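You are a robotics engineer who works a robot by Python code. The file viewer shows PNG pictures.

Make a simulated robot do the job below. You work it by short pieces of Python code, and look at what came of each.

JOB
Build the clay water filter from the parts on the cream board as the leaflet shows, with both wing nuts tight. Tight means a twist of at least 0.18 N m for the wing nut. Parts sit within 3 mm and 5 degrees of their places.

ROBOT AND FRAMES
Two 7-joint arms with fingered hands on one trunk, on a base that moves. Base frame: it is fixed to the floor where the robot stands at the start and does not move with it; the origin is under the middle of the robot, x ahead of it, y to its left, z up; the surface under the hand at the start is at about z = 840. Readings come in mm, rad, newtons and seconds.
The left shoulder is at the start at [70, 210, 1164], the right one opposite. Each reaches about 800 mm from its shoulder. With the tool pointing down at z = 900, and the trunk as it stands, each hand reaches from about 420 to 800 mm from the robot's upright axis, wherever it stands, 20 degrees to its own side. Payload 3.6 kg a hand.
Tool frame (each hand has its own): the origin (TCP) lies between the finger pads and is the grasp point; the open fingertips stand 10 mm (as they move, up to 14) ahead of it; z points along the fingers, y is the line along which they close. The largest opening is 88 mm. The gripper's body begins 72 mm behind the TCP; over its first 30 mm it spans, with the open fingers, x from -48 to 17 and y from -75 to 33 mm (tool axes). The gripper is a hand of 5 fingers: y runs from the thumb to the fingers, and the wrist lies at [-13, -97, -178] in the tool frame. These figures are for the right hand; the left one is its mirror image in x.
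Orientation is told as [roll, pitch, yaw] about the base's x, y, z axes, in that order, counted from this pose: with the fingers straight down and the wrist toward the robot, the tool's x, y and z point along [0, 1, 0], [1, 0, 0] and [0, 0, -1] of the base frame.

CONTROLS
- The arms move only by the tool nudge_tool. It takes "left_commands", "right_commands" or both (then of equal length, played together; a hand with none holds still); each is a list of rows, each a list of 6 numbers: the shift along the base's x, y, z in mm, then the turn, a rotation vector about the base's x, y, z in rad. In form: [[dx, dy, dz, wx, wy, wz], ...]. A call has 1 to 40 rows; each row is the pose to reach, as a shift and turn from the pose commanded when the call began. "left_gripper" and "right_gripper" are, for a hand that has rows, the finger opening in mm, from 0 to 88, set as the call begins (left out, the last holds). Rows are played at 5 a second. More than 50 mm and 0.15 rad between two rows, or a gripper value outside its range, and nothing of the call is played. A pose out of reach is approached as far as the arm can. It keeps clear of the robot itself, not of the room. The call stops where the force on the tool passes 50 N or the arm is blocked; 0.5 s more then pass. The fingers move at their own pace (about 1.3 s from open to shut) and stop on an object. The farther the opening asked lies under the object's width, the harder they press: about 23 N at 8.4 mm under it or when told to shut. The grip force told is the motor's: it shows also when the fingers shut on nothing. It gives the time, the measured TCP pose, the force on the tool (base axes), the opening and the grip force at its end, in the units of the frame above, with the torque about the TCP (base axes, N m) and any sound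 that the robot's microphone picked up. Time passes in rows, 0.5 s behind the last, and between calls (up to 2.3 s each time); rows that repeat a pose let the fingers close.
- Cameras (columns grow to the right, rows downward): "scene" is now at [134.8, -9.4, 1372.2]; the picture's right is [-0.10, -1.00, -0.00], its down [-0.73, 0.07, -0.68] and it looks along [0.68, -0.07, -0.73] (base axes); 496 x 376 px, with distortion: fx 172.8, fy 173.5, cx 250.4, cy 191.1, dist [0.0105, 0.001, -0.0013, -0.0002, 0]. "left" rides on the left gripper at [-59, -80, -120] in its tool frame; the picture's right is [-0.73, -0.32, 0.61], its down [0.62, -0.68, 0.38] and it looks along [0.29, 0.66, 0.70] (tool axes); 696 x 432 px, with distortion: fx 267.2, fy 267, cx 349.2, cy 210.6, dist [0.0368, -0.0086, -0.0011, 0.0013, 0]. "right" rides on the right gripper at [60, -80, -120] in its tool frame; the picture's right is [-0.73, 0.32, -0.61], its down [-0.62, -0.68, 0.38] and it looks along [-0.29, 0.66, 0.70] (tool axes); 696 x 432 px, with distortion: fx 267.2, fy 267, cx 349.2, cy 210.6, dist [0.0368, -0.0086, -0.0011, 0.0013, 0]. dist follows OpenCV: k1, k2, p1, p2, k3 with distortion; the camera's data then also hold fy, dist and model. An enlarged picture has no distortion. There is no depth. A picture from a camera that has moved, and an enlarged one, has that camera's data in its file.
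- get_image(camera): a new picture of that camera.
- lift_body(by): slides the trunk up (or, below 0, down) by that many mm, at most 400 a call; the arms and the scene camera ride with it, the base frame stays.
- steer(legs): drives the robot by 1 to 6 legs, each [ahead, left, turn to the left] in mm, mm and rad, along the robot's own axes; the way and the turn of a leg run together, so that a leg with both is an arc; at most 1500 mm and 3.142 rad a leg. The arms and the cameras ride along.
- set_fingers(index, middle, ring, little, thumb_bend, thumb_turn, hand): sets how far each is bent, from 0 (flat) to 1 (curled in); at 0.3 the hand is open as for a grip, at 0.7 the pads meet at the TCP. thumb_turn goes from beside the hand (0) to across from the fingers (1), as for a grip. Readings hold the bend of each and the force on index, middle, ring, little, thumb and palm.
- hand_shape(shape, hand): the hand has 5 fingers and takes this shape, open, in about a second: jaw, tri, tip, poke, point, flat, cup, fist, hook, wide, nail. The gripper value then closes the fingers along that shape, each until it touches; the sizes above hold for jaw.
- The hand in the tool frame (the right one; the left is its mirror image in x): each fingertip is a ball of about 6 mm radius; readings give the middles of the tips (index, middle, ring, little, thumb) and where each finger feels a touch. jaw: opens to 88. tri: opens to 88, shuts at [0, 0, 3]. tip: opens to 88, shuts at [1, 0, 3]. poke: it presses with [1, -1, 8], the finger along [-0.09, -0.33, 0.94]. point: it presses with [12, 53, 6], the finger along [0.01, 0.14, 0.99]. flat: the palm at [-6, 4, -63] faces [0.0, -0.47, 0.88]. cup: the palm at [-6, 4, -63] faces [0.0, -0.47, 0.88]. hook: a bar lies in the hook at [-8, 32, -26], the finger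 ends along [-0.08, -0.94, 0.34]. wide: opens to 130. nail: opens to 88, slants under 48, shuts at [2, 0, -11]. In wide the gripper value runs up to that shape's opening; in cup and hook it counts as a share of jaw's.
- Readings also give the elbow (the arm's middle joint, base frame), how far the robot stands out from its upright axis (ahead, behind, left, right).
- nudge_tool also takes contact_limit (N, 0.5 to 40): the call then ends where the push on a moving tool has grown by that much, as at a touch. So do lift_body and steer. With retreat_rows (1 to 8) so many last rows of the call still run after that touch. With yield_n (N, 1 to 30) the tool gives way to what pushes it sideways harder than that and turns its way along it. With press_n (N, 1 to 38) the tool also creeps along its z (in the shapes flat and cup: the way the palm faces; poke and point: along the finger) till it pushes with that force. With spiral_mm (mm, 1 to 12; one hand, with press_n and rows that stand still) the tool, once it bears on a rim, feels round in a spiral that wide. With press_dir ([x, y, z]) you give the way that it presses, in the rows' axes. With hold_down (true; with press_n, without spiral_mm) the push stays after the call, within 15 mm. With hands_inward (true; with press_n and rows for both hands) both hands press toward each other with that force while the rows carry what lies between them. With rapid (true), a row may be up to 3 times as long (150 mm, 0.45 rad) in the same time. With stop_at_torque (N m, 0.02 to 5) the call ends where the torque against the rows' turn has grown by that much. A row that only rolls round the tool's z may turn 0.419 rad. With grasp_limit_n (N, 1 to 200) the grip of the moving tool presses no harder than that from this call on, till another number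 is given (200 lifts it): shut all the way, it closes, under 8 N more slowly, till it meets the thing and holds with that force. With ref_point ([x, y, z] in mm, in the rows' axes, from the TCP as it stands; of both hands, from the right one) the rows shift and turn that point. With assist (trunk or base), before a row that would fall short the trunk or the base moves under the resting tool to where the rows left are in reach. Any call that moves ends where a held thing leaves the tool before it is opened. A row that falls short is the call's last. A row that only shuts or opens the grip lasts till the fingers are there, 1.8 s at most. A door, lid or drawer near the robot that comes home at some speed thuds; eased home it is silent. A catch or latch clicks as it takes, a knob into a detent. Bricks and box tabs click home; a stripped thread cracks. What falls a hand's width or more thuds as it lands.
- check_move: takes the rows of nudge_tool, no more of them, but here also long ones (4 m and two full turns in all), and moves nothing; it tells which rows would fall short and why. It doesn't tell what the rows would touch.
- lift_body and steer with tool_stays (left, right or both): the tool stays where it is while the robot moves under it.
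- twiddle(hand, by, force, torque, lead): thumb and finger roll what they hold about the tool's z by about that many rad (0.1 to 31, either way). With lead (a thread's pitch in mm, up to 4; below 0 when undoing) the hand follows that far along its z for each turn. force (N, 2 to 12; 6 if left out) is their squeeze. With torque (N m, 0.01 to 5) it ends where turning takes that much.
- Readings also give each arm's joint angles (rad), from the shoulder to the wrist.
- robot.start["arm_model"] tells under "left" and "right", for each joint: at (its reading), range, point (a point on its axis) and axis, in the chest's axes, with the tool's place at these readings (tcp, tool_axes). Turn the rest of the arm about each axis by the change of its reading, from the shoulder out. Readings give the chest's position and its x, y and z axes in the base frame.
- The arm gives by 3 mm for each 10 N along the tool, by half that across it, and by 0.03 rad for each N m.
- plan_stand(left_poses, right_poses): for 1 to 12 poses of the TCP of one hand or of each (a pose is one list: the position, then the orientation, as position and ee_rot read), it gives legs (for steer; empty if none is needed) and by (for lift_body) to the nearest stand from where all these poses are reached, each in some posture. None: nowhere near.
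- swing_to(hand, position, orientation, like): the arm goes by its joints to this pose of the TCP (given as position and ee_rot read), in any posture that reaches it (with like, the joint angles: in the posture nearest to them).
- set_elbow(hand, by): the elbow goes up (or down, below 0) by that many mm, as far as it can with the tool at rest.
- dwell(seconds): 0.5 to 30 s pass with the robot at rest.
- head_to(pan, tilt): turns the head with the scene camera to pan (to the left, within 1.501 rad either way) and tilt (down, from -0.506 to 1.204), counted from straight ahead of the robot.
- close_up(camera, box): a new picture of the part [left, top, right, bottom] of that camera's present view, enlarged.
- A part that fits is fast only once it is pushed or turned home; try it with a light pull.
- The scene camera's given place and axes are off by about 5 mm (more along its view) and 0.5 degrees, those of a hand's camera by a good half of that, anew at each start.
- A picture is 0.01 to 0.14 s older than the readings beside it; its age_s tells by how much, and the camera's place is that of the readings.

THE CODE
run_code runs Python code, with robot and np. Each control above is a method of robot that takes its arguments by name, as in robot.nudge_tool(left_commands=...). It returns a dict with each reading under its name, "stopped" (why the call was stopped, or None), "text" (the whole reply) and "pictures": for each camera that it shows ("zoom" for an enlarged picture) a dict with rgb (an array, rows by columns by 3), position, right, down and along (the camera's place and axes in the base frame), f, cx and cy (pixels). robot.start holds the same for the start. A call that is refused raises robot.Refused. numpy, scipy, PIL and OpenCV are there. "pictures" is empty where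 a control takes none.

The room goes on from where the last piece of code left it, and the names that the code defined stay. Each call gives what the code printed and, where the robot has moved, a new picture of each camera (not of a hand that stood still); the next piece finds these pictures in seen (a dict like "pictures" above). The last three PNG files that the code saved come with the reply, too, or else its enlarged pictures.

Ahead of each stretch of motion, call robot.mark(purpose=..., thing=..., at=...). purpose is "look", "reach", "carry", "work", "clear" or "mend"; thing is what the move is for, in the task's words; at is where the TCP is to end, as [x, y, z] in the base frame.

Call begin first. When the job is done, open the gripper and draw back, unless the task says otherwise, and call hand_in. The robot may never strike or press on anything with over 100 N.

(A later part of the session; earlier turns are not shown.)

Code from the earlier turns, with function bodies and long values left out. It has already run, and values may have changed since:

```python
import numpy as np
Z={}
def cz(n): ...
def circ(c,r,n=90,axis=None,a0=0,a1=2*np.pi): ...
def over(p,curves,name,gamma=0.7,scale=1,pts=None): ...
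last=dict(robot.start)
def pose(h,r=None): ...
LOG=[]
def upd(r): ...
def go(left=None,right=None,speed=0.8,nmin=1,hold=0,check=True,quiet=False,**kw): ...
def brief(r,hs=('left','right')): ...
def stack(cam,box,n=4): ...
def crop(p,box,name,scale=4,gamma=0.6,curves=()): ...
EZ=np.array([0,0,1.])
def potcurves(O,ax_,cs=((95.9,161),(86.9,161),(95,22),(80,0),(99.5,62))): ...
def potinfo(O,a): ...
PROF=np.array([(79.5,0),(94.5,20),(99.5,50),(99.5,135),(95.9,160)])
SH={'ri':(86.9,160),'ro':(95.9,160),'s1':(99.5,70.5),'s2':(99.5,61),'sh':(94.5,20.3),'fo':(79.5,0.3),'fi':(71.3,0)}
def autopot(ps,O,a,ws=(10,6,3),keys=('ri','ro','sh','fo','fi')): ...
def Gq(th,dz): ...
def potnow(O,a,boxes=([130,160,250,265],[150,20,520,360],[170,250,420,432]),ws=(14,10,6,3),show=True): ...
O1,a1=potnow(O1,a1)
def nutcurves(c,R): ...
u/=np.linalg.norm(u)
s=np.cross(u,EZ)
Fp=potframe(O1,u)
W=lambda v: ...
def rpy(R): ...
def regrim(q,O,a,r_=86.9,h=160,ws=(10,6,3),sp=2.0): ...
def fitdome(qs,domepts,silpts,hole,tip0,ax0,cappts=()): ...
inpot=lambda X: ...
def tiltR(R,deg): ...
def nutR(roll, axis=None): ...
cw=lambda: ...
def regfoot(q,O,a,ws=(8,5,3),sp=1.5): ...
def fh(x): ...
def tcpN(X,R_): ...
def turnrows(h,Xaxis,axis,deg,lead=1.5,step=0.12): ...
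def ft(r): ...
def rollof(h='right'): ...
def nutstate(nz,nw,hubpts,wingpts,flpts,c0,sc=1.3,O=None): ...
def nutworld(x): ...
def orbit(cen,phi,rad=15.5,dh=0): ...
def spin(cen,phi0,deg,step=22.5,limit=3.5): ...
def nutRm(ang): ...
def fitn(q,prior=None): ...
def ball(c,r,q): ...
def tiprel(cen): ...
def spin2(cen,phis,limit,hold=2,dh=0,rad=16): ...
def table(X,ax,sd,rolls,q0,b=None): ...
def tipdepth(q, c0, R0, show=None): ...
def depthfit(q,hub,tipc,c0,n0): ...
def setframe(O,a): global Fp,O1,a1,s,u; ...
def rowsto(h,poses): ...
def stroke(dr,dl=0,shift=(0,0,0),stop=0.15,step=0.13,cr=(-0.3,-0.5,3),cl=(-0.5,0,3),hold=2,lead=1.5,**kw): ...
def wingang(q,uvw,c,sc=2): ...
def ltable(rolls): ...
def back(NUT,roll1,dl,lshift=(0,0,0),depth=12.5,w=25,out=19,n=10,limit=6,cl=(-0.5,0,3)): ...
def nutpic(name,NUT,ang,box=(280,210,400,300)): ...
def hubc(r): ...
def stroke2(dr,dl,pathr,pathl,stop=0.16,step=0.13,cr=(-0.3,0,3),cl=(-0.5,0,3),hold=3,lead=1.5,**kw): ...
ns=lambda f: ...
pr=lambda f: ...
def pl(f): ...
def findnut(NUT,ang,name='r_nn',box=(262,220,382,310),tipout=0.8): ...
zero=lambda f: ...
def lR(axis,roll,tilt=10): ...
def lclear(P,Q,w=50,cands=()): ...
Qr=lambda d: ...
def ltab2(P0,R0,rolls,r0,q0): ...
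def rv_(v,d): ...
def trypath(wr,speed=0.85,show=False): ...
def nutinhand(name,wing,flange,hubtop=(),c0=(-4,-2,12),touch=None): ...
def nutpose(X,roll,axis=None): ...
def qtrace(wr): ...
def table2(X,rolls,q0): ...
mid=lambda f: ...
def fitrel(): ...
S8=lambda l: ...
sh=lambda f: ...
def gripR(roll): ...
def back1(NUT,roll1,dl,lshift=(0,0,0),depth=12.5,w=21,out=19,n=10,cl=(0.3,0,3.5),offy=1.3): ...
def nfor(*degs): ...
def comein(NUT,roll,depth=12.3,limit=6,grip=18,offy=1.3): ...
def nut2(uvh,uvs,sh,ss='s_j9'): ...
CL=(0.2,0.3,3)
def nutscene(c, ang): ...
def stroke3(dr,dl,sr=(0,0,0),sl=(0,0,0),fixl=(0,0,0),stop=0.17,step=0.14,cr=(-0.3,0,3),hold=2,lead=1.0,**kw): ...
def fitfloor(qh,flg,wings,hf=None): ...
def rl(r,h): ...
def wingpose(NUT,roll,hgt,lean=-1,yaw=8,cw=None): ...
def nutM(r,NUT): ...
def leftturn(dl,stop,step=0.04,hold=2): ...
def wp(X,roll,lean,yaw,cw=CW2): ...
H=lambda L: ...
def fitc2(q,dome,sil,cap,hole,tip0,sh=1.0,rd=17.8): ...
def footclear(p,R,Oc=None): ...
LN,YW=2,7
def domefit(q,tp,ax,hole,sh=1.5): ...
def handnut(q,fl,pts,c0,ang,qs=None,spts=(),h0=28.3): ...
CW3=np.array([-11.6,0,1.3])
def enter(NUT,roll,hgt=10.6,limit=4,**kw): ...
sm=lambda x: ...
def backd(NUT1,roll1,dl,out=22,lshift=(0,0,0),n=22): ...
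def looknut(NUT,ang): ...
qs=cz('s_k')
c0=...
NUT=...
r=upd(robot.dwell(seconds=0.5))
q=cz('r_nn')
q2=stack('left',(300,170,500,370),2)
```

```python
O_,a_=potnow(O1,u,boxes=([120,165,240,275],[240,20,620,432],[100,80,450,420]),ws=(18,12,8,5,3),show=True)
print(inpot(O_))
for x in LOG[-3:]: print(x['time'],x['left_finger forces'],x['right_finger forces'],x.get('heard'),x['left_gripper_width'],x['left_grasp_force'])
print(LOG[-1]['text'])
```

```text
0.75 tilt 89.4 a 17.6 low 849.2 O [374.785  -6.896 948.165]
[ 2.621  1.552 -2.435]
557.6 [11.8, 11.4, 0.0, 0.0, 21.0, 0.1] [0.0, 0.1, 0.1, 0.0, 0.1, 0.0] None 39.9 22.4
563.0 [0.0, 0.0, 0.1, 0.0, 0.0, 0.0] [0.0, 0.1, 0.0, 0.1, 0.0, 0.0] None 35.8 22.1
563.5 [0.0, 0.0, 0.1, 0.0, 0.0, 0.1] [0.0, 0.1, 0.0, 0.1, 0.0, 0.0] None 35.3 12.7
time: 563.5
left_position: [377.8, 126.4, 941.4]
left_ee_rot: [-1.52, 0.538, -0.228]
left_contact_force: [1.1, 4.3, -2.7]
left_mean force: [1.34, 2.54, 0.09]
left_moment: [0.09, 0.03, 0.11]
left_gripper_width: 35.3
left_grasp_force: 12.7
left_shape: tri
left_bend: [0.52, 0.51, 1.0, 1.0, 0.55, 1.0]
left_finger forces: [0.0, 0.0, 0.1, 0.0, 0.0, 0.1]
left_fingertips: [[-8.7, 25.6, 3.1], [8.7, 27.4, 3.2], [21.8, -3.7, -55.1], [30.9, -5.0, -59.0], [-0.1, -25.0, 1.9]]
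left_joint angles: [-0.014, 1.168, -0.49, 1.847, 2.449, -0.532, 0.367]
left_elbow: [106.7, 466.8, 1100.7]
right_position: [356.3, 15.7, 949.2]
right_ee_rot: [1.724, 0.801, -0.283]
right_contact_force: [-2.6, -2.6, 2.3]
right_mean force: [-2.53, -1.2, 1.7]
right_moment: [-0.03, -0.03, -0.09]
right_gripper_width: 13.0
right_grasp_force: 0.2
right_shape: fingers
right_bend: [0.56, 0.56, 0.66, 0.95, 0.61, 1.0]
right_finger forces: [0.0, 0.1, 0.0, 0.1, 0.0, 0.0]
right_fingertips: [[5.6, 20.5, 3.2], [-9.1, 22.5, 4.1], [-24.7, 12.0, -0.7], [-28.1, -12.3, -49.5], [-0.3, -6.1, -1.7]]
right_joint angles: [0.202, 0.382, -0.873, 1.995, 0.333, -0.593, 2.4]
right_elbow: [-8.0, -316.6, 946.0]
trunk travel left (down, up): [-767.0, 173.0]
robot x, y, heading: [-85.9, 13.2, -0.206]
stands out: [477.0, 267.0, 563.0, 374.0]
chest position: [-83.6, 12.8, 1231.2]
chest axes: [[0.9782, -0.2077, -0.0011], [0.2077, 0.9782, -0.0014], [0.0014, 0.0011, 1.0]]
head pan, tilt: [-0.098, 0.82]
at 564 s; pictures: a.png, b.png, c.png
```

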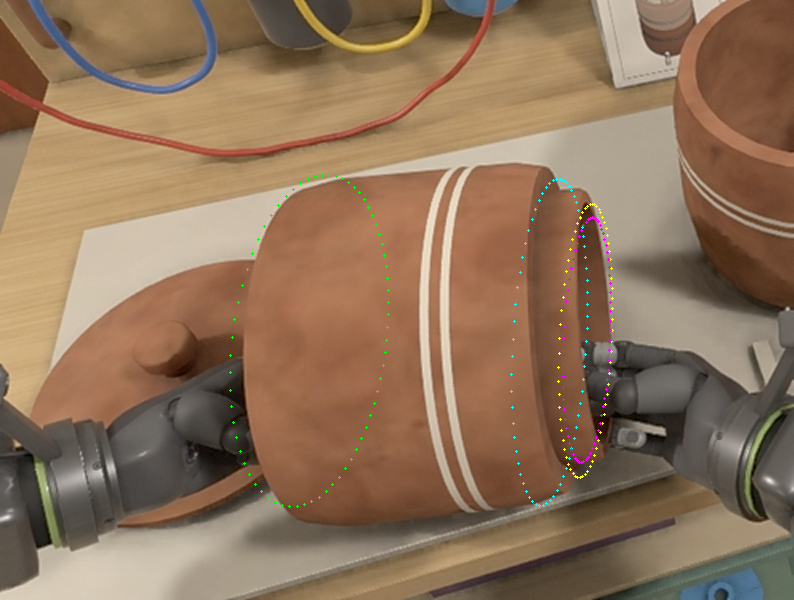

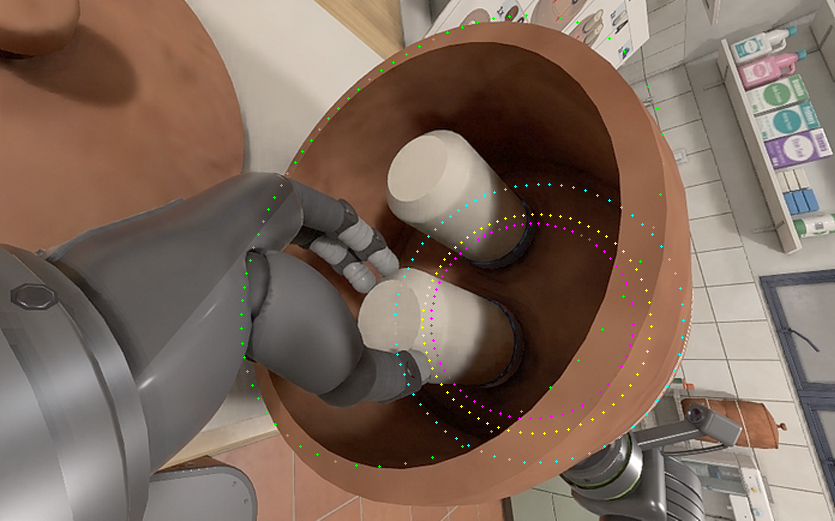

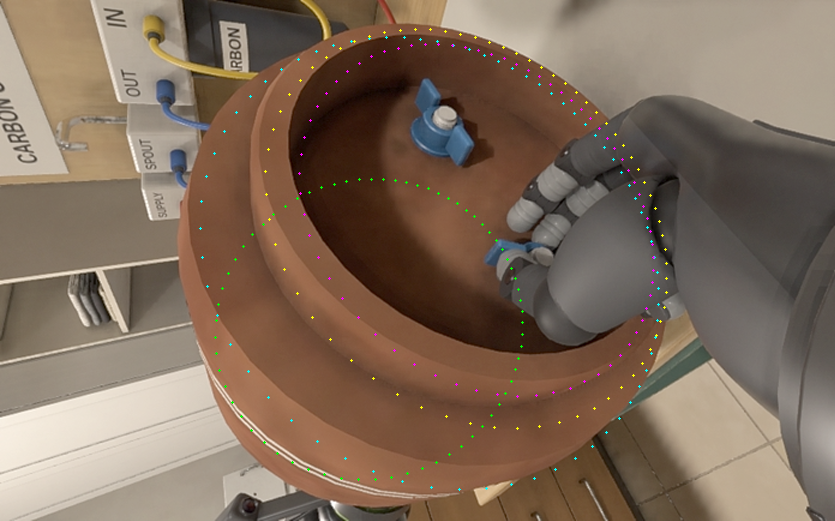

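```python
best=[]
for tl in (80,83,86):
    for aa in (14,18,22):
        th=np.radians(tl); a0=np.array([np.sin(np.radians(aa))*np.sin(th),np.cos(np.radians(aa))*np.sin(th),np.cos(th)])
        cen=W((3,50-99.5*np.cos(th),0)); cen[2]=851.3+99.5*np.sin(th)
        try:
            O2,a2,e=autopot([cz('s_t'),cz('r_t'),cz('l_t')],cen-50*a0,a0,ws=(14,10,6,3)); best.append((e,O2,a2)); print(tl,aa,e,end=' '); potinfo(O2,a2)
        except Exception as ex: print(ex)
e,O2,a2=min(best,key=lambda z:z[0])
for n,fn,sc in (('s_t','a.png',1.6),('l_t','b.png',1.2),('r_t','c.png',1.2)): over(cz(n),potcurves(O2,a2,[SH[k] for k in ('ro','sh','fo','fi')]),fn,scale=sc)
print(LOG[-2]['left_fingertips'],LOG[-3]['left_fingertips'],PROF)
```

```text
80 14 0.57 tilt 77.8 a 13.0 low 850.6 O [374.552 -22.724 938.711]
80 18 0.63 tilt 80.8 a 17.7 low 852.4 O [370.733 -24.188 942.617]
80 22 0.67 tilt 80.9 a 24.0 low 850.6 O [365.137 -21.983 940.881]
83 14 0.61 tilt 84.7 a 12.8 low 851.5 O [376.397 -15.513 945.993]
83 18 0.57 tilt 84.3 a 16.1 low 850.7 O [372.934 -16.506 944.748]
83 22 0.58 tilt 83.3 a 21.8 low 851.2 O [369.168 -18.701 944.204]
86 14 0.53 tilt 89.8 a 10.0 low 851.3 O [383.298 -12.958 950.605]
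86 18 0.67 tilt 87.8 a 13.0 low 852.1 O [379.806 -12.378 949.555]
86 22 0.62 tilt 86.6 a 19.8 low 850.8 O [373.692 -11.203 947.083]
[[-7.3, 25.1, 2.7], [7.9, 27.5, 3.9], [21.8, -3.7, -55.1], [30.9, -5.0, -59.0], [1.8, -24.0, 2.4]] [[-7.1, 29.6, 4.0], [7.5, 28.0, 3.7], [21.8, -3.7, -55.1], [30.9, -5.0, -59.0], [-0.3, -27.6, 1.7]] [[ 79.5   0. ]
 [ 94.5  20. ]
 [ 99.5  50. ]
 [ 99.5 135. ]
 [ 95.9 160. ]]
at 564 s; pictures: a.png, b.png, c.png
```

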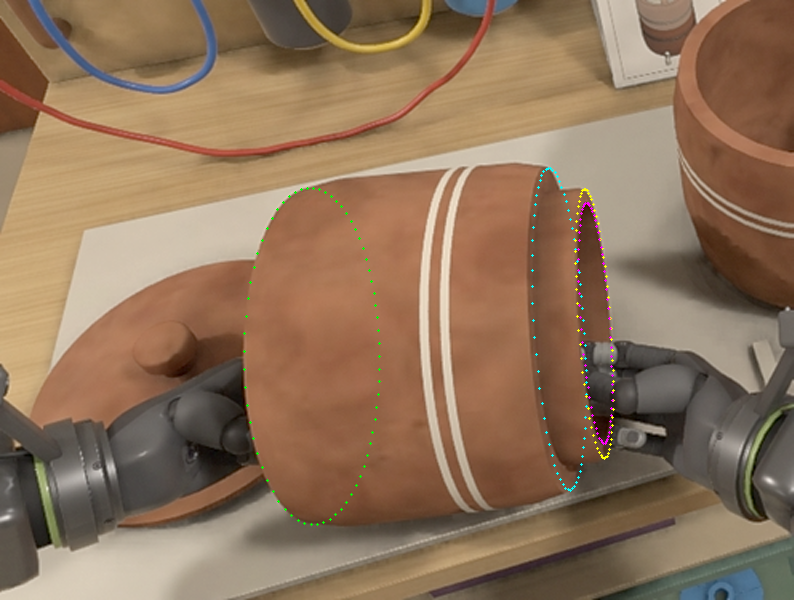

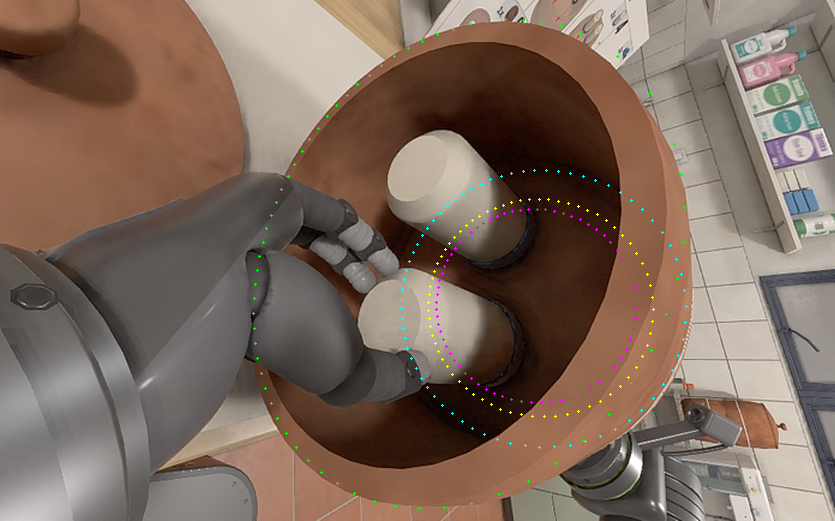

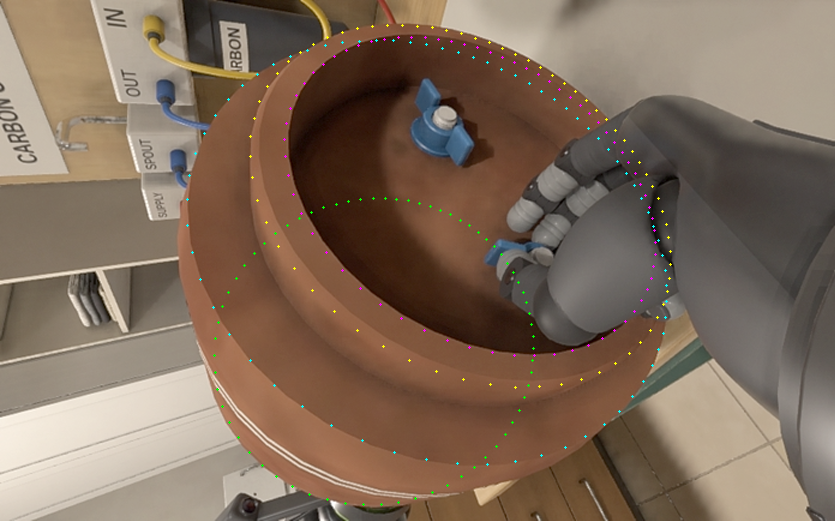

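```python
setframe((383.3,-13,950.6),(np.sin(np.radians(10)),np.cos(np.radians(10)),0)); O_=O1.copy()
Pl,Rl=pose('left'); Pr,Rr0=pose('right'); print(inpot(Pl),inpot(Pr+Rr0@CW3),rollof(),rollof('left'))
NUT=W((-35.5,29.6,-8.5))
wr=[(Pr-17*u,Rr0),wp(NUT-34*u,30,LN,YW,CW3)]
RG=lR(u,35,5); wl=[(Pl+3*u,Rl),(W((-37,146,-8))-RG@[0,0,3],RG)]
print(lclear(*wl[1],56),[footclear(*w) for w in wr])
robot.mark(purpose='mend',thing='wing nut',at=[round(float(v)) for v in wr[-1][0]])
r=go(left=wl,right=wr,speed=0.5,nmin=7,left_gripper=58); ft(r); print(r['right_fingertips'],r['right_bend'],r['left_fingertips'])
O_,a_=potnow(O1,u,boxes=([120,165,240,275],[260,20,650,432],[120,80,470,420]),ws=(12,8,5,3),show=False)
looknut(NUT,71)
Z['l_c']=stack('left',(280,100,540,360),3); q=cz('l_c')
crop(q,(0,0,q['rgb'].shape[1],q['rgb'].shape[0]),'c.png',scale=2,gamma=0.6,curves=[circ(W((-36.5,141,-7.5)),17.8,40,u),circ(W((36.5,141,7)),17.8,40,u)])
```

```text
[-29.623 136.327  -9.2  ] [-39.285  27.488  -9.241] 46.06267492266556 30.86119594768687
[9, 895] [(12, 11), (24, 10)]
8 rows
left pos [373.2, 138.6, 944.1] rpy [-86.5  34.7  -4.1] F [-1.2, 0.4, 0.0] M [-0.01, -0.01, -0.02] w 56.3 g 0.0 ff [0.1, 0.1, 0.0, 0.0, 0.0, 0.1]
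right pos [352.0, -15.6, 951.4] rpy [98.4 30.2 -8.1] F [0.2, -0.4, 0.1] M [-0.03, -0.05, -0.01] w 4.0 g 0.0 ff [0.0, 0.0, 0.0, 0.0, 0.0, 0.0]
left F(s,u,up) [-1.3  0.2  0. ] M [-0.01 -0.01 -0.02]  right F(s,u,up) [ 0.3 -0.4  0.1] M [-0.02 -0.05 -0.01]  
[[5.6, 20.5, 3.2], [-9.1, 22.5, 4.1], [-23.5, 10.1, -1.7], [-28.1, -12.3, -49.5], [6.0, 8.0, -10.1]] [0.56, 0.56, 0.68, 0.95, 0.66, 1.0] [[-7.5, 34.5, 2.6], [7.5, 34.5, 2.9], [20.8, -6.0, -47.5], [30.9, -7.3, -52.4], [0.0, -36.1, 2.1]]
0.63 tilt 89.6 a 9.4 low 851.3 O [383.52  -13.031 950.438]
at 566 s; pictures: scene, right, left, b.png, a.png, c.png
```

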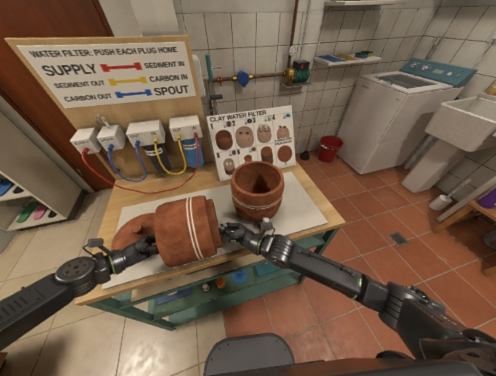

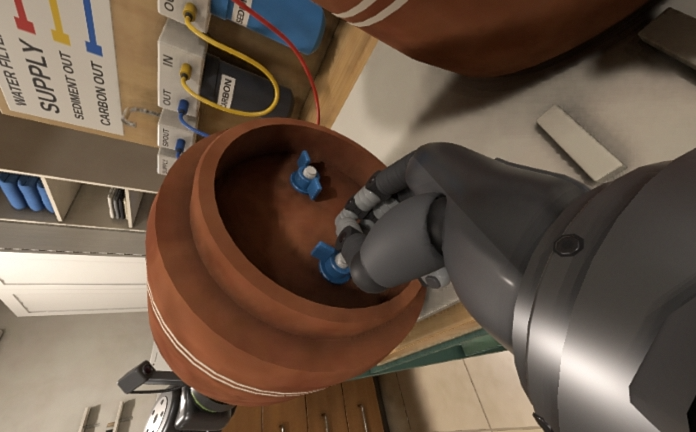

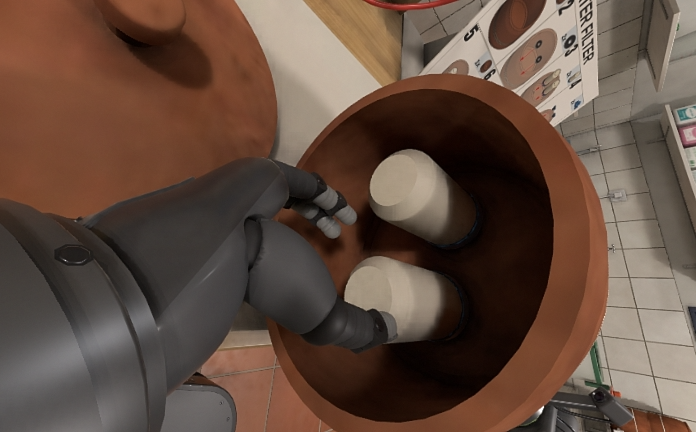

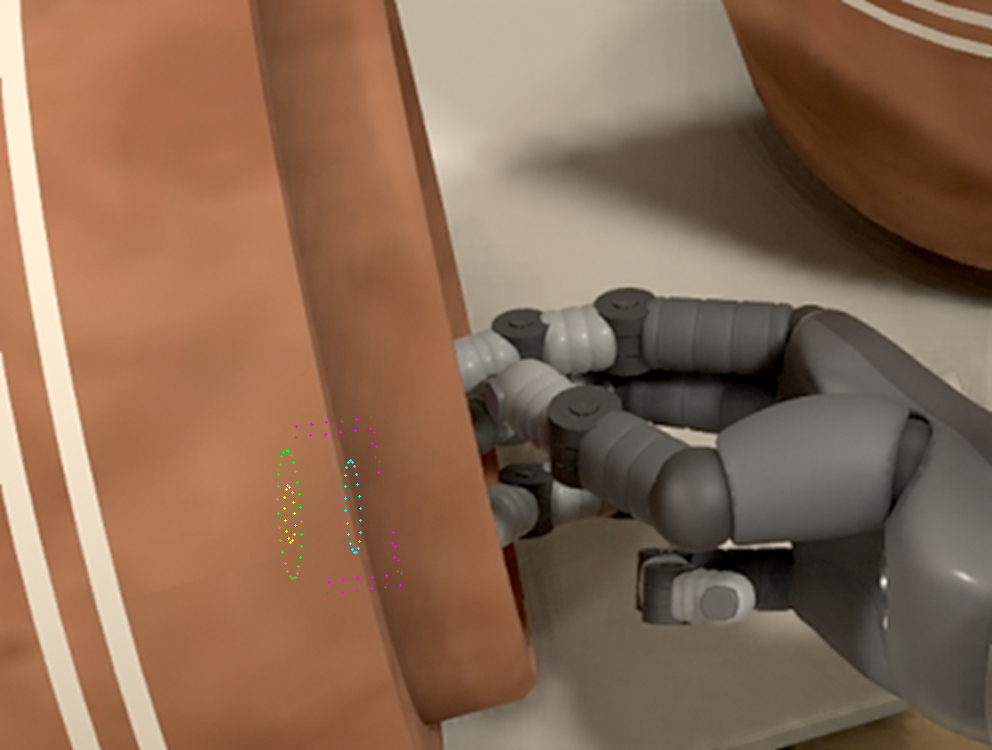

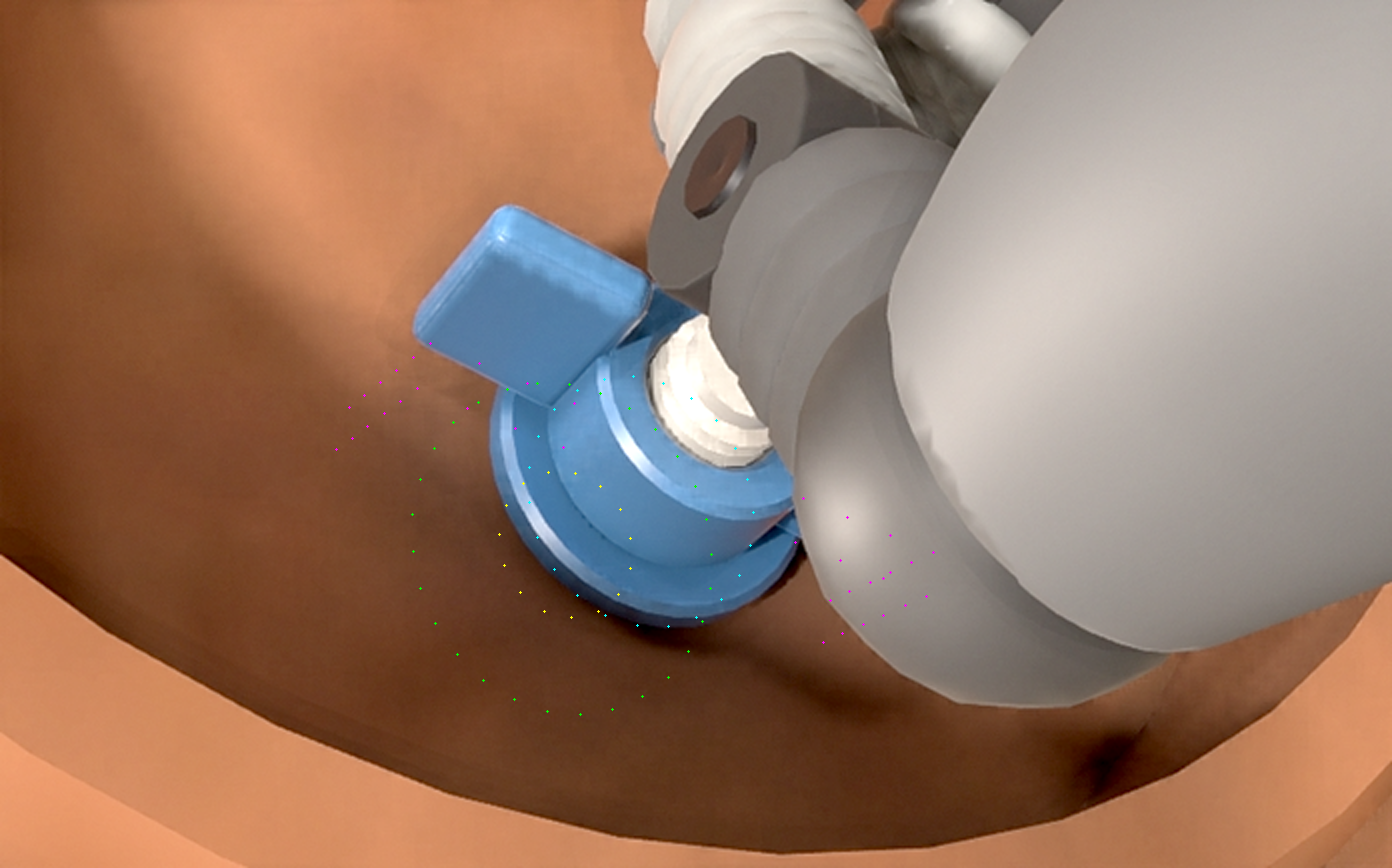

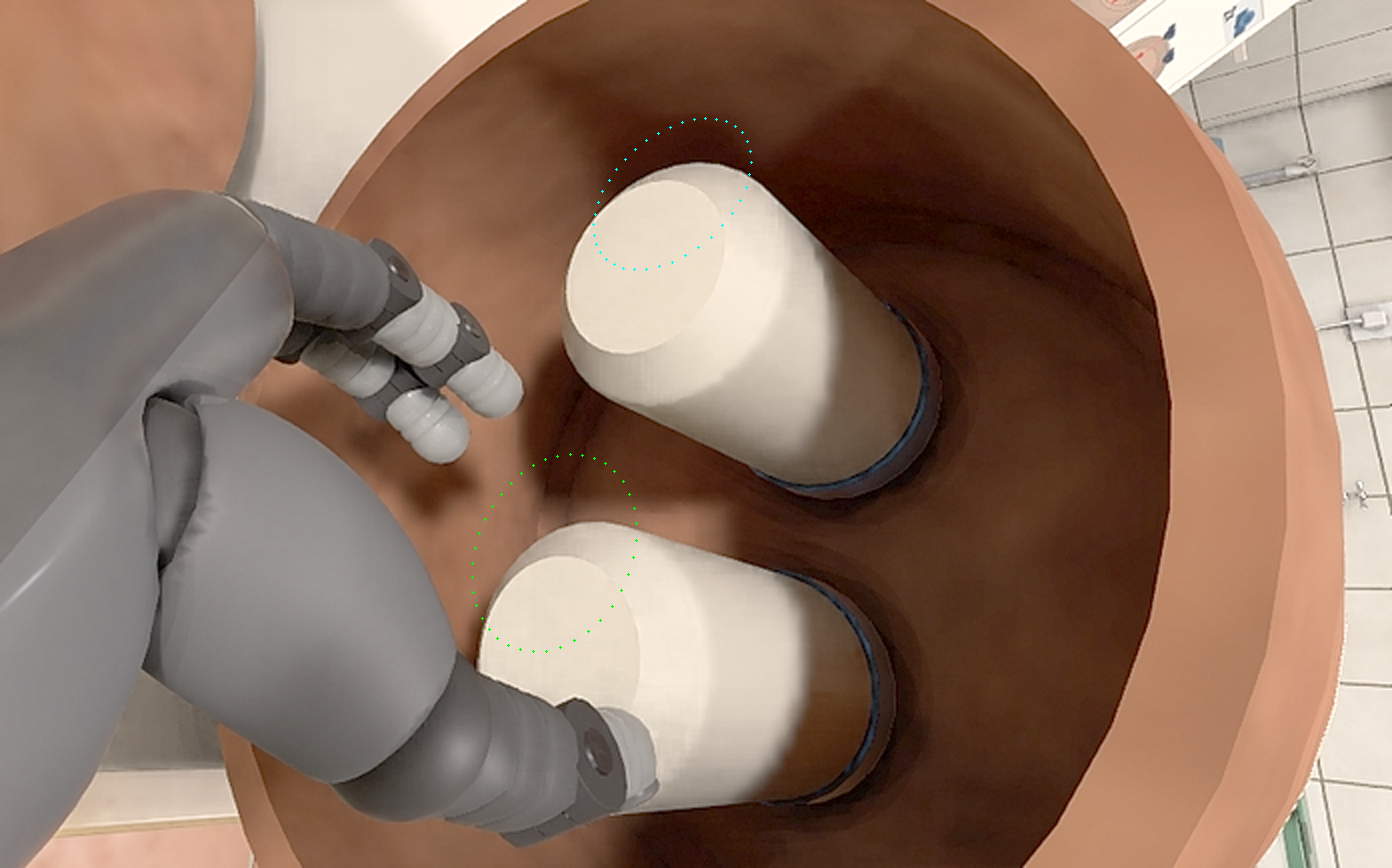

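```python
def potsearch(cen,angs,offs=((0,0),),show=True,ws=(14,10,6,3),names=('s_t','r_t','l_t')):
    best=[]
    for aa in angs:
        for ds,dh in offs:
            a0=np.array([np.sin(np.radians(aa)),np.cos(np.radians(aa)),0]); c=np.array(cen,float)+ds*np.cross(a0,EZ)+dh*a0
            try:
                O2,a2,e=autopot([cz(n) for n in names],c-70*a0,a0,ws=ws); best.append((e,O2,a2)); print(aa,ds,dh,e,end=' '); potinfo(O2,a2)
            except Exception as ex: print(ex)
    return best
def potshow(O2,a2):
    for n,fn,sc in (('s_t','a.png',1.6),('l_t','b.png',1.2),('r_t','c.png',1.2)): over(cz(n),potcurves(O2,a2,[SH[k] for k in ('ro','sh','fo','fi')]),fn,scale=sc)
best=potsearch(W((0,70,0)),(-3,0,3,6),((0,0),(-5,0)))
e,O2,a2=min(best,key=lambda z:z[0]); potshow(O2,a2)
```

```text
-3 0 0 0.57 tilt 89.2 a -1.4 low 850.1 O [396.46  -13.991 948.891]
-3 -5 0 0.53 tilt 90.8 a 0.4 low 848.7 O [388.996 -16.808 950.071]
0 0 0 0.45 tilt 90.2 a 0.7 low 850.1 O [389.82  -16.766 950.089]
0 -5 0 0.54 tilt 90.7 a 0.4 low 848.7 O [389.051 -16.726 949.893]
3 0 0 0.47 tilt 90.2 a 0.8 low 850.0 O [389.676 -16.803 949.983]
3 -5 0 0.43 tilt 90.3 a 0.8 low 850.0 O [389.265 -16.793 950.187]
6 0 0 0.39 tilt 89.7 a 1.0 low 850.5 O [390.048 -16.647 949.781]
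6 -5 0 0.59 tilt 88.6 a 2.9 low 851.4 O [388.271 -15.965 949.646]
at 566 s; pictures: a.png, b.png, c.png
```

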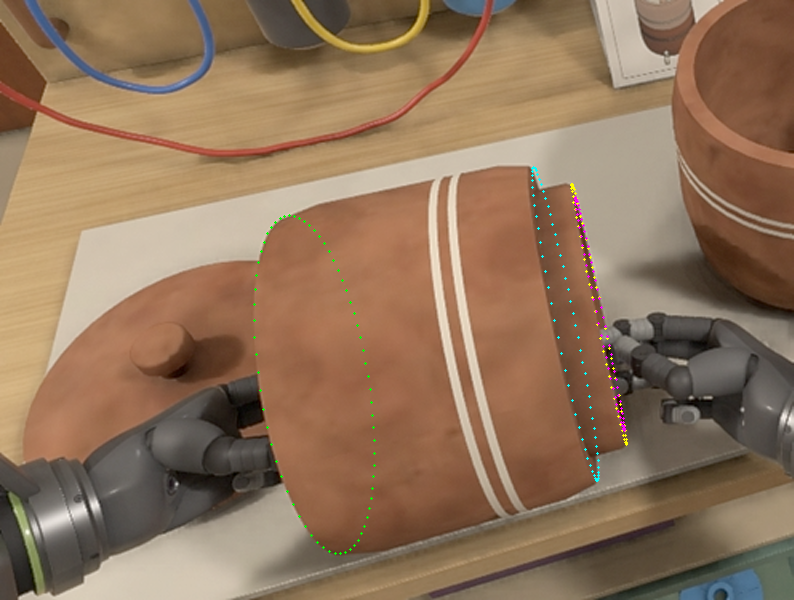

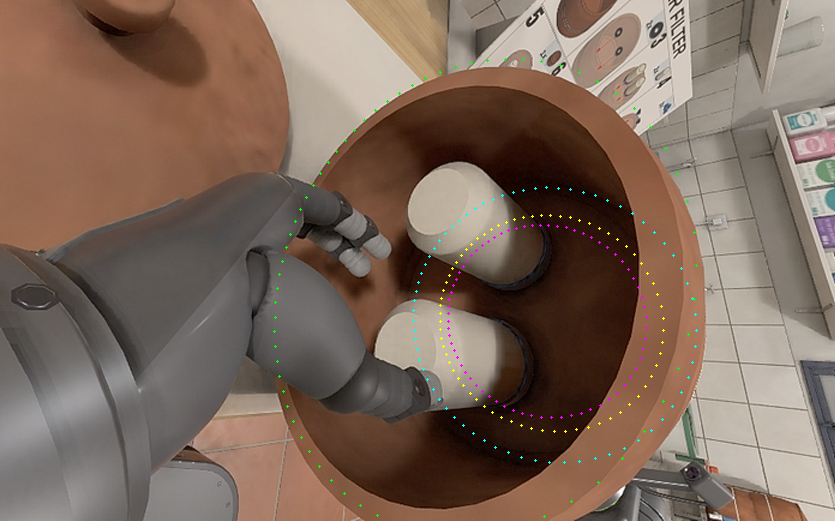

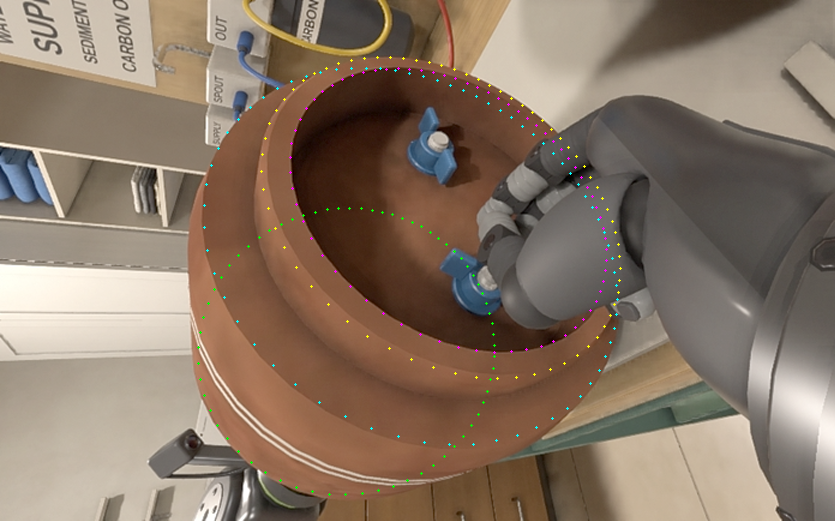

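```python
setframe((389.8,-16.7,950.4),(np.sin(np.radians(0.9)),np.cos(np.radians(0.9)),0)); O_=O1.copy()
print(last['time'])
r=upd(robot.set_fingers(hand='right',ring=0.635,thumb_bend=0.64,middle=0.56)); brief(r); print(r['time'],r['right_fingertips'],r['right_bend'])
O_,a_=potnow(O1,u,boxes=([120,165,240,275],[260,20,650,432],[120,80,470,420]),ws=(8,5,3),show=True)
```

```text
565.8
left pos [373.4, 138.8, 944.0] rpy [-86.5  34.7  -4.1] F [0.0, 0.5, 0.3] M [-0.02, 0.01, 0.02] w 56.3 g 0.0 ff [0.1, 0.0, 0.1, 0.0, 0.0, 0.0]
right pos [352.2, -15.5, 951.3] rpy [98.4 30.1 -8.1] F [0.4, -0.3, 0.4] M [0.04, 0.0, -0.04] w 18.8 g 0.0 ff [0.1, 0.0, 0.0, 0.0, 0.0, 0.0]
566.6 [[5.6, 20.5, 3.2], [-9.1, 22.5, 4.1], [-22.6, 14.2, -0.5], [-28.1, -12.3, -49.5], [-0.2, -11.5, 2.1]] [0.56, 0.56, 0.63, 0.95, 0.64, 1.0]
0.48 tilt 90.4 a 0.7 low 849.9 O [389.409 -16.877 950.315]
at 567 s; pictures: scene, right, a.png, b.png, c.png
```

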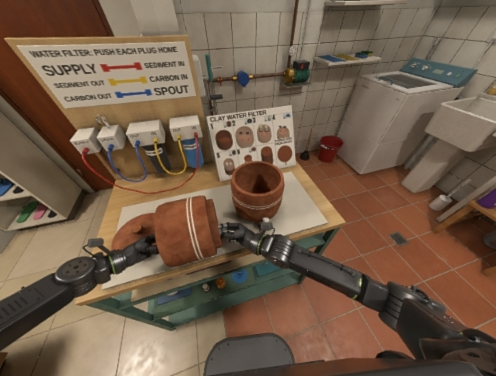

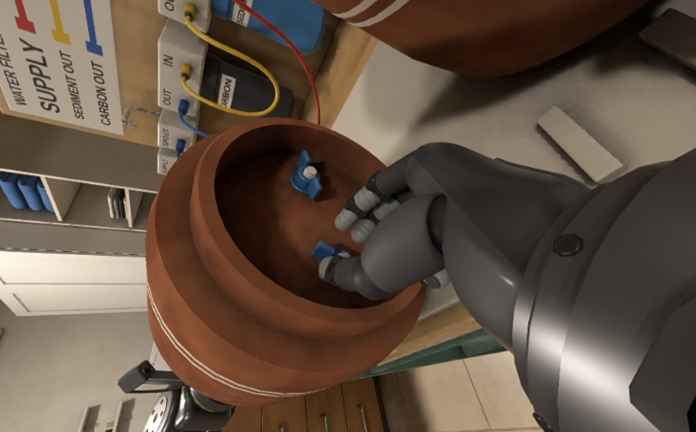

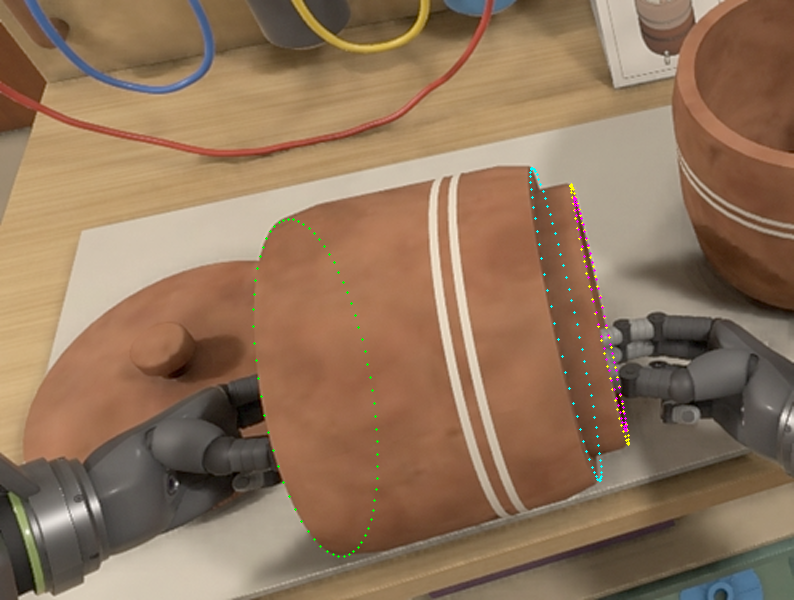

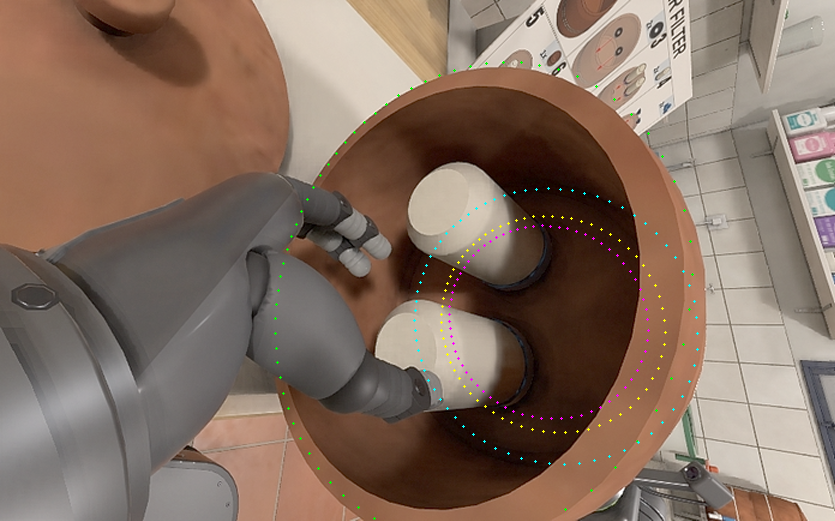

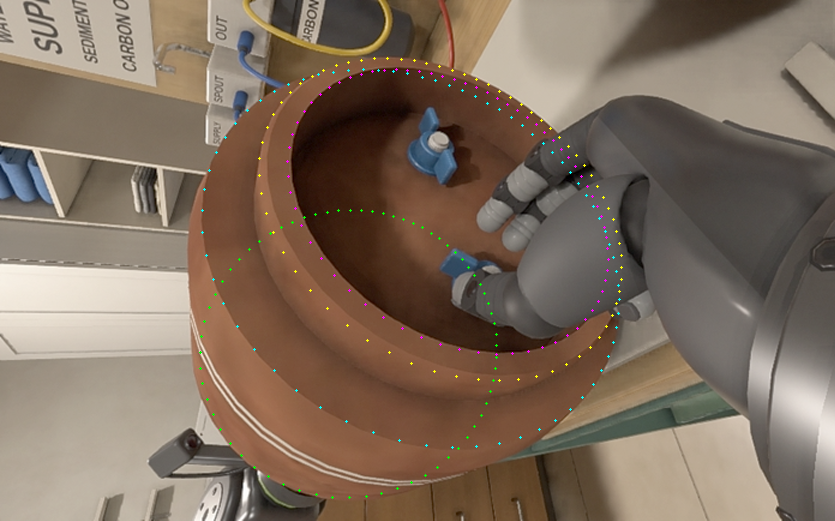

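```python
q=cz('r_nn')
c0,ang1=handnut(q,H([(492,410),(490,450),(505,510),(545,570),(600,612),(665,628),(730,618),(780,580)]),[(H((415,328)),(19.6,0,4.5)),(H((510,210)),(19.4,0,18))],W((-36,29.6,-8)),65,h0=29.6)
crop(q,(0,0,q['rgb'].shape[1],q['rgb'].shape[0]),'a.png',scale=2,gamma=0.7,curves=nutcurves(c0,nutRm(ang1))+[circ(c0-16.5*u,4.1,30,u)])
cF,angF=findnut(W((36,29.6,7)),0,name='r_ff',box=(265,140,355,210))
q=cz('r_ff'); crop(q,(0,0,q['rgb'].shape[1],q['rgb'].shape[0]),'b.png',scale=2,gamma=0.7,curves=nutcurves(cF,nutRm(angF))+[circ(cF-16.5*u,4.1,30,u)])
q=cz('r_nn'); crop(q,(0,0,q['rgb'].shape[1],q['rgb'].shape[0]),'a.png',scale=2,gamma=0.7,curves=nutcurves(c0,nutRm(ang1))+[circ(c0-16.5*u,4.1,30,u)])
q=cz('l_c')
domeN=H([(560,556),(600,566),(628,600),(639,655),(630,700),(520,570),(492,605),(480,655)]); silN=H([(650,532),(710,550),(770,568),(680,811),(740,805)])
tp2,ax2=fitc2(q,domeN,silN,(),W((-36.5,35,-7.5)),W((-36,16,-7)),2)
domeF=H([(665,180),(705,195),(726,245),(715,295),(680,335),(625,353),(585,338),(567,290),(580,240),(615,200)]); silF=H([(790,212),(840,258),(880,297),(640,412),(700,443),(745,465)])
tpF2,axF2=fitc2(q,domeF,silF,(),W((36.5,35,7)),W((36,16,7)),2)
print(inpot(pose('left')[0]),rollof('left'),rollof())
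```

```text
[-35.4  28.7 -10.3  66. ] [ 0.1  0.   0.1  0.1  0.2 -0.6 -0.2  1.2 -0.9 -1.4  0.1 -1.5  0.6  0.5  1.7]
nut [40.186 30.984  3.96 ] delta [ 4.2  1.4 -3. ] wings 12.3 score -27.4
tip [-37.7  19.4  -3.6] ax [-0.005  0.999 -0.035] top [-38.4 144.3  -8. ] res [ 1.5 -0.4 -0.9  0.1  1.6  0.5 -0.3  0.1  0.9  0.5  0.1  0.8  0.1  1.7  0.   0.7]
tip [31.9 18.7  8.3] ax [ 0.009  1.    -0.016] top [ 33.1 143.7   6.2] res [ 0.4  2.1  0.8 -1.1 -0.5  1.6  1.2  0.1 -0.8 -0.1  0.4  1.1  0.6 -0.3  1.   1.2  0.5  0.   2.2]
[-18.84  155.223  -6.4  ] 34.706448184984836 30.333744998904525
at 567 s; pictures: b.png, a.png
```

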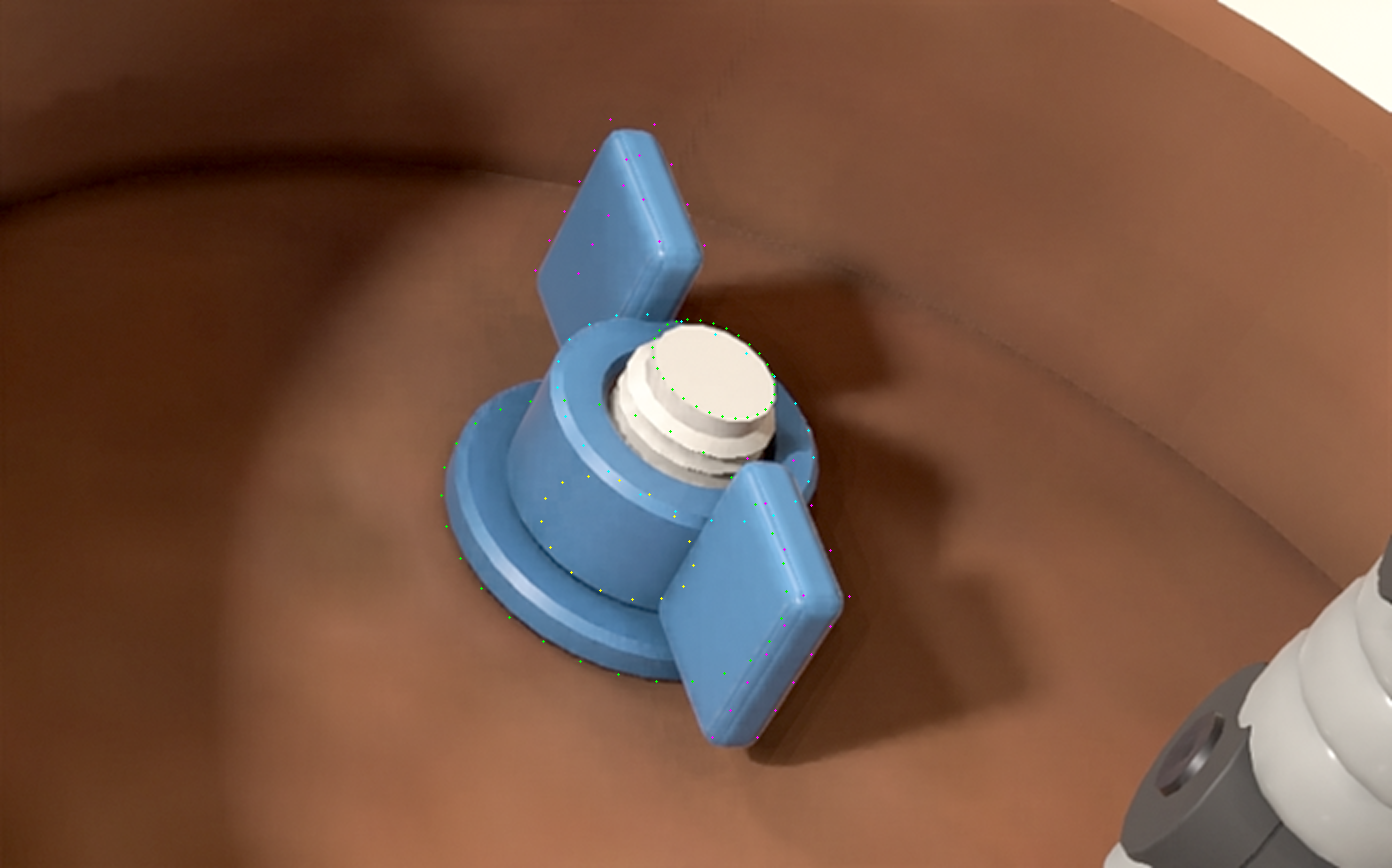

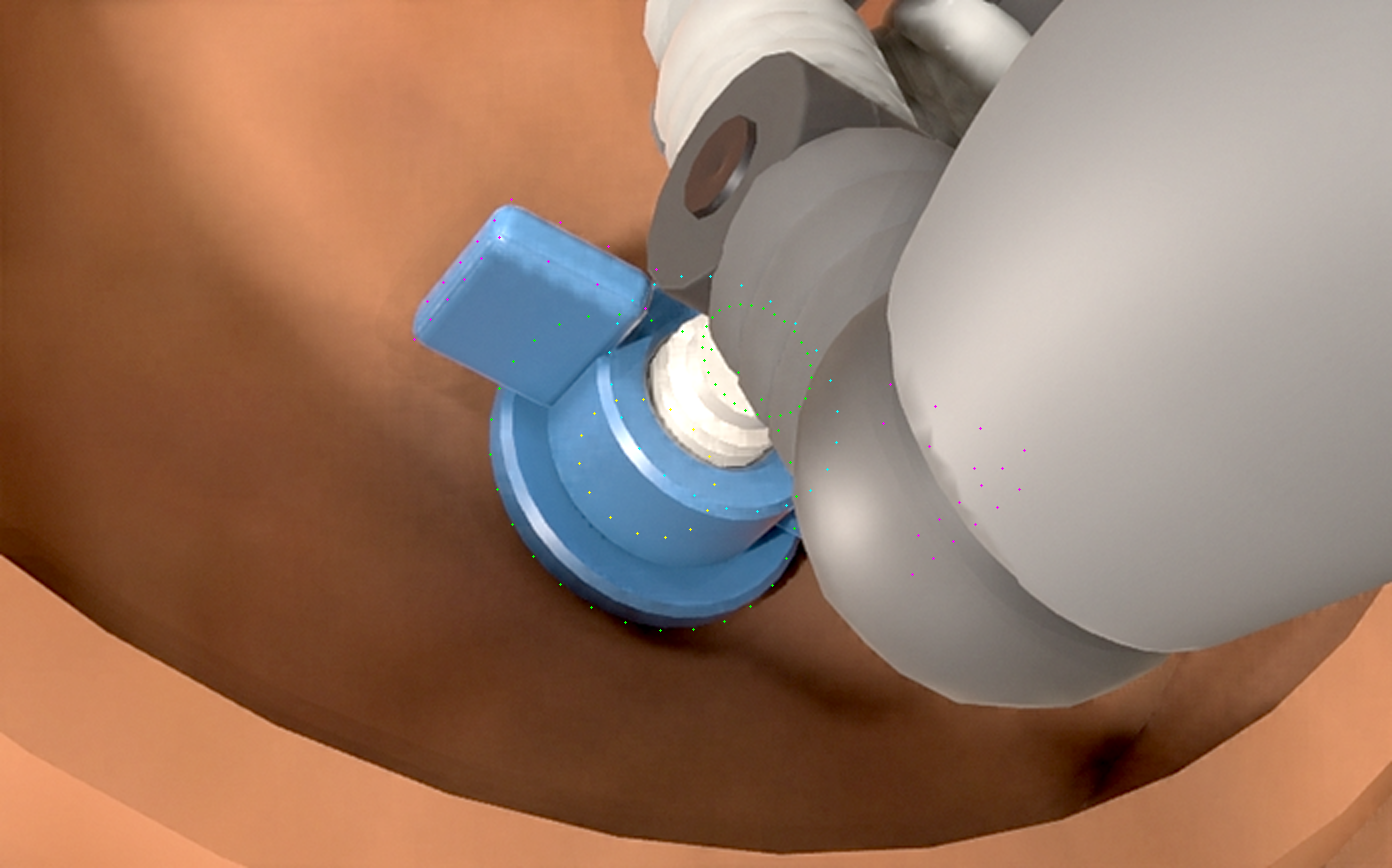

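```python
FC=(tpF2,axF2); NUT=c0.copy(); Gw=W((-37.6,122,-7.2))
RG=lR(u,38,4); PG=Gw-RG@np.array([0,0,3.]); print(lclear(PG,RG,56,[FC]),lclear(PG+28*u,RG,56,[FC,(tp2,ax2)]))
robot.mark(purpose='mend',thing='candle',at=[round(float(v)) for v in PG])
r=go(left=[(PG+33*u+3*s,RG),(PG+22*u,RG),(PG,RG)],speed=0.6,nmin=9,contact_limit=4); ft(r)
if not r['stopped']:
    r=upd(robot.nudge_tool(left_commands=[[0]*6]*3,left_gripper=30,grasp_limit_n=8)); brief(r,['left']); ft(r); print(r['left_fingertips'],r['right_fingertips'],r['right_bend'])
```

```text
[9, 16, 895] [10, 20, 8, 895]
9 rows
left pos [353.6, 110.7, 943.4] rpy [-86.9  37.9   4.6] F [0.1, 0.3, 0.1] M [0.0, 0.02, -0.05] w 56.3 g 0.2 ff [0.0, 0.0, 0.0, 0.0, 0.0, 0.0]
left F(s,u,up) [0.1 0.3 0.1] M [-0.    0.02 -0.05]  right F(s,u,up) [ 0.1 -0.7 -0.3] M [ 0.   -0.02  0.  ]  
left pos [353.9, 110.9, 943.1] rpy [-87.   37.9   4.5] F [0.8, 0.6, 0.1] M [-0.02, 0.03, -0.03] w 46.6 g 8.0 ff [4.7, 4.0, 0.0, 0.1, 6.3, 0.1]
  | left_touch: [[-6.4, 27.2, 3.1], [6.9, 27.5, 3.4], -, -, [0.2, -24.4, 3.6]]
left F(s,u,up) [0.8 0.6 0.1] M [-0.02  0.03 -0.03]  right F(s,u,up) [-0.6 -0.6 -0.2] M [ 0.05 -0.01  0.02]  
[[-6.9, 30.9, 4.6], [8.3, 31.3, 3.0], [20.9, -6.4, -53.5], [30.0, -5.9, -57.9], [-0.3, -28.1, 1.3]] [[5.6, 20.5, 3.2], [-9.1, 22.5, 4.1], [-22.6, 14.2, -0.5], [-28.1, -12.3, -49.5], [-0.1, -13.5, 2.3]] [0.56, 0.56, 0.63, 0.95, 0.63, 1.0]
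at 571 s; pictures: scene, left
```

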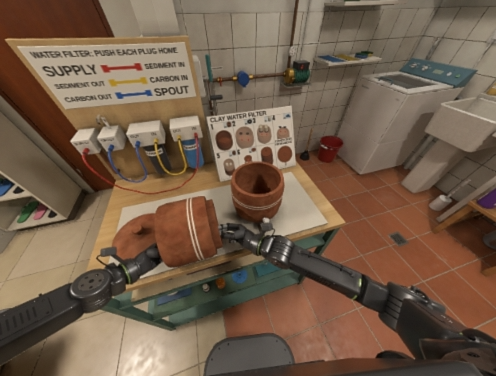

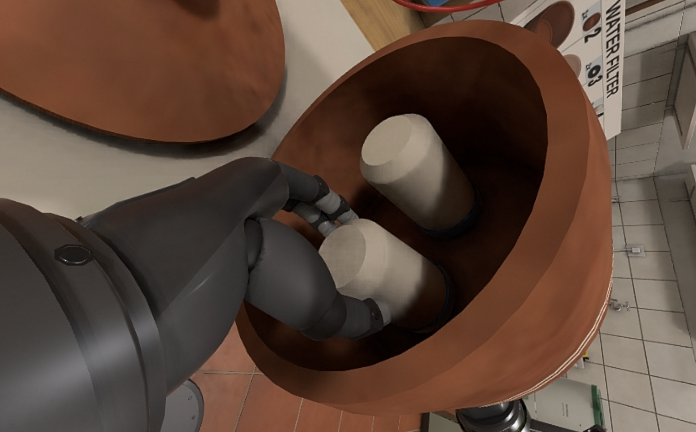

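```python
NUT=W((-35.3,29.0,-10.2))
r=enter(NUT,37,left_gripper=30) if False else enter(NUT,37)
print(r['right_fingertips'])
Z['r_nn']=stack('right',(280,210,400,300),2); q=cz('r_nn')
crop(q,(0,0,q['rgb'].shape[1],q['rgb'].shape[0]),'a.png',scale=2,gamma=0.7,curves=nutcurves(NUT,nutRm(66)))
P,R=pose('right'); print('nut in tool',(R.T@(NUT-10.6*u-P)).round(1))
```

```text
6 rows
right pos [361.7, -1.0, 949.8] rpy [98.4 36.5  1.8] F [0.2, -0.6, -0.4] M [0.0, 0.0, -0.01] w 20.1 g 0.0 ff [0.0, 0.1, 0.0, 0.0, 0.0, 0.1]
left F(s,u,up) [1.  1.9 0.5] M [-0.01 -0.03  0.03]  right F(s,u,up) [ 0.2 -0.6 -0.4] M [ 0.    0.   -0.01]  
[[5.6, 20.5, 3.2], [-9.1, 22.5, 4.1], [-22.6, 14.2, -0.5], [-28.1, -12.3, -49.5], [-0.1, -13.5, 2.3]]
nut in tool [-12.1   0.2   1.7]
at 573 s; pictures: scene, right, a.png
```

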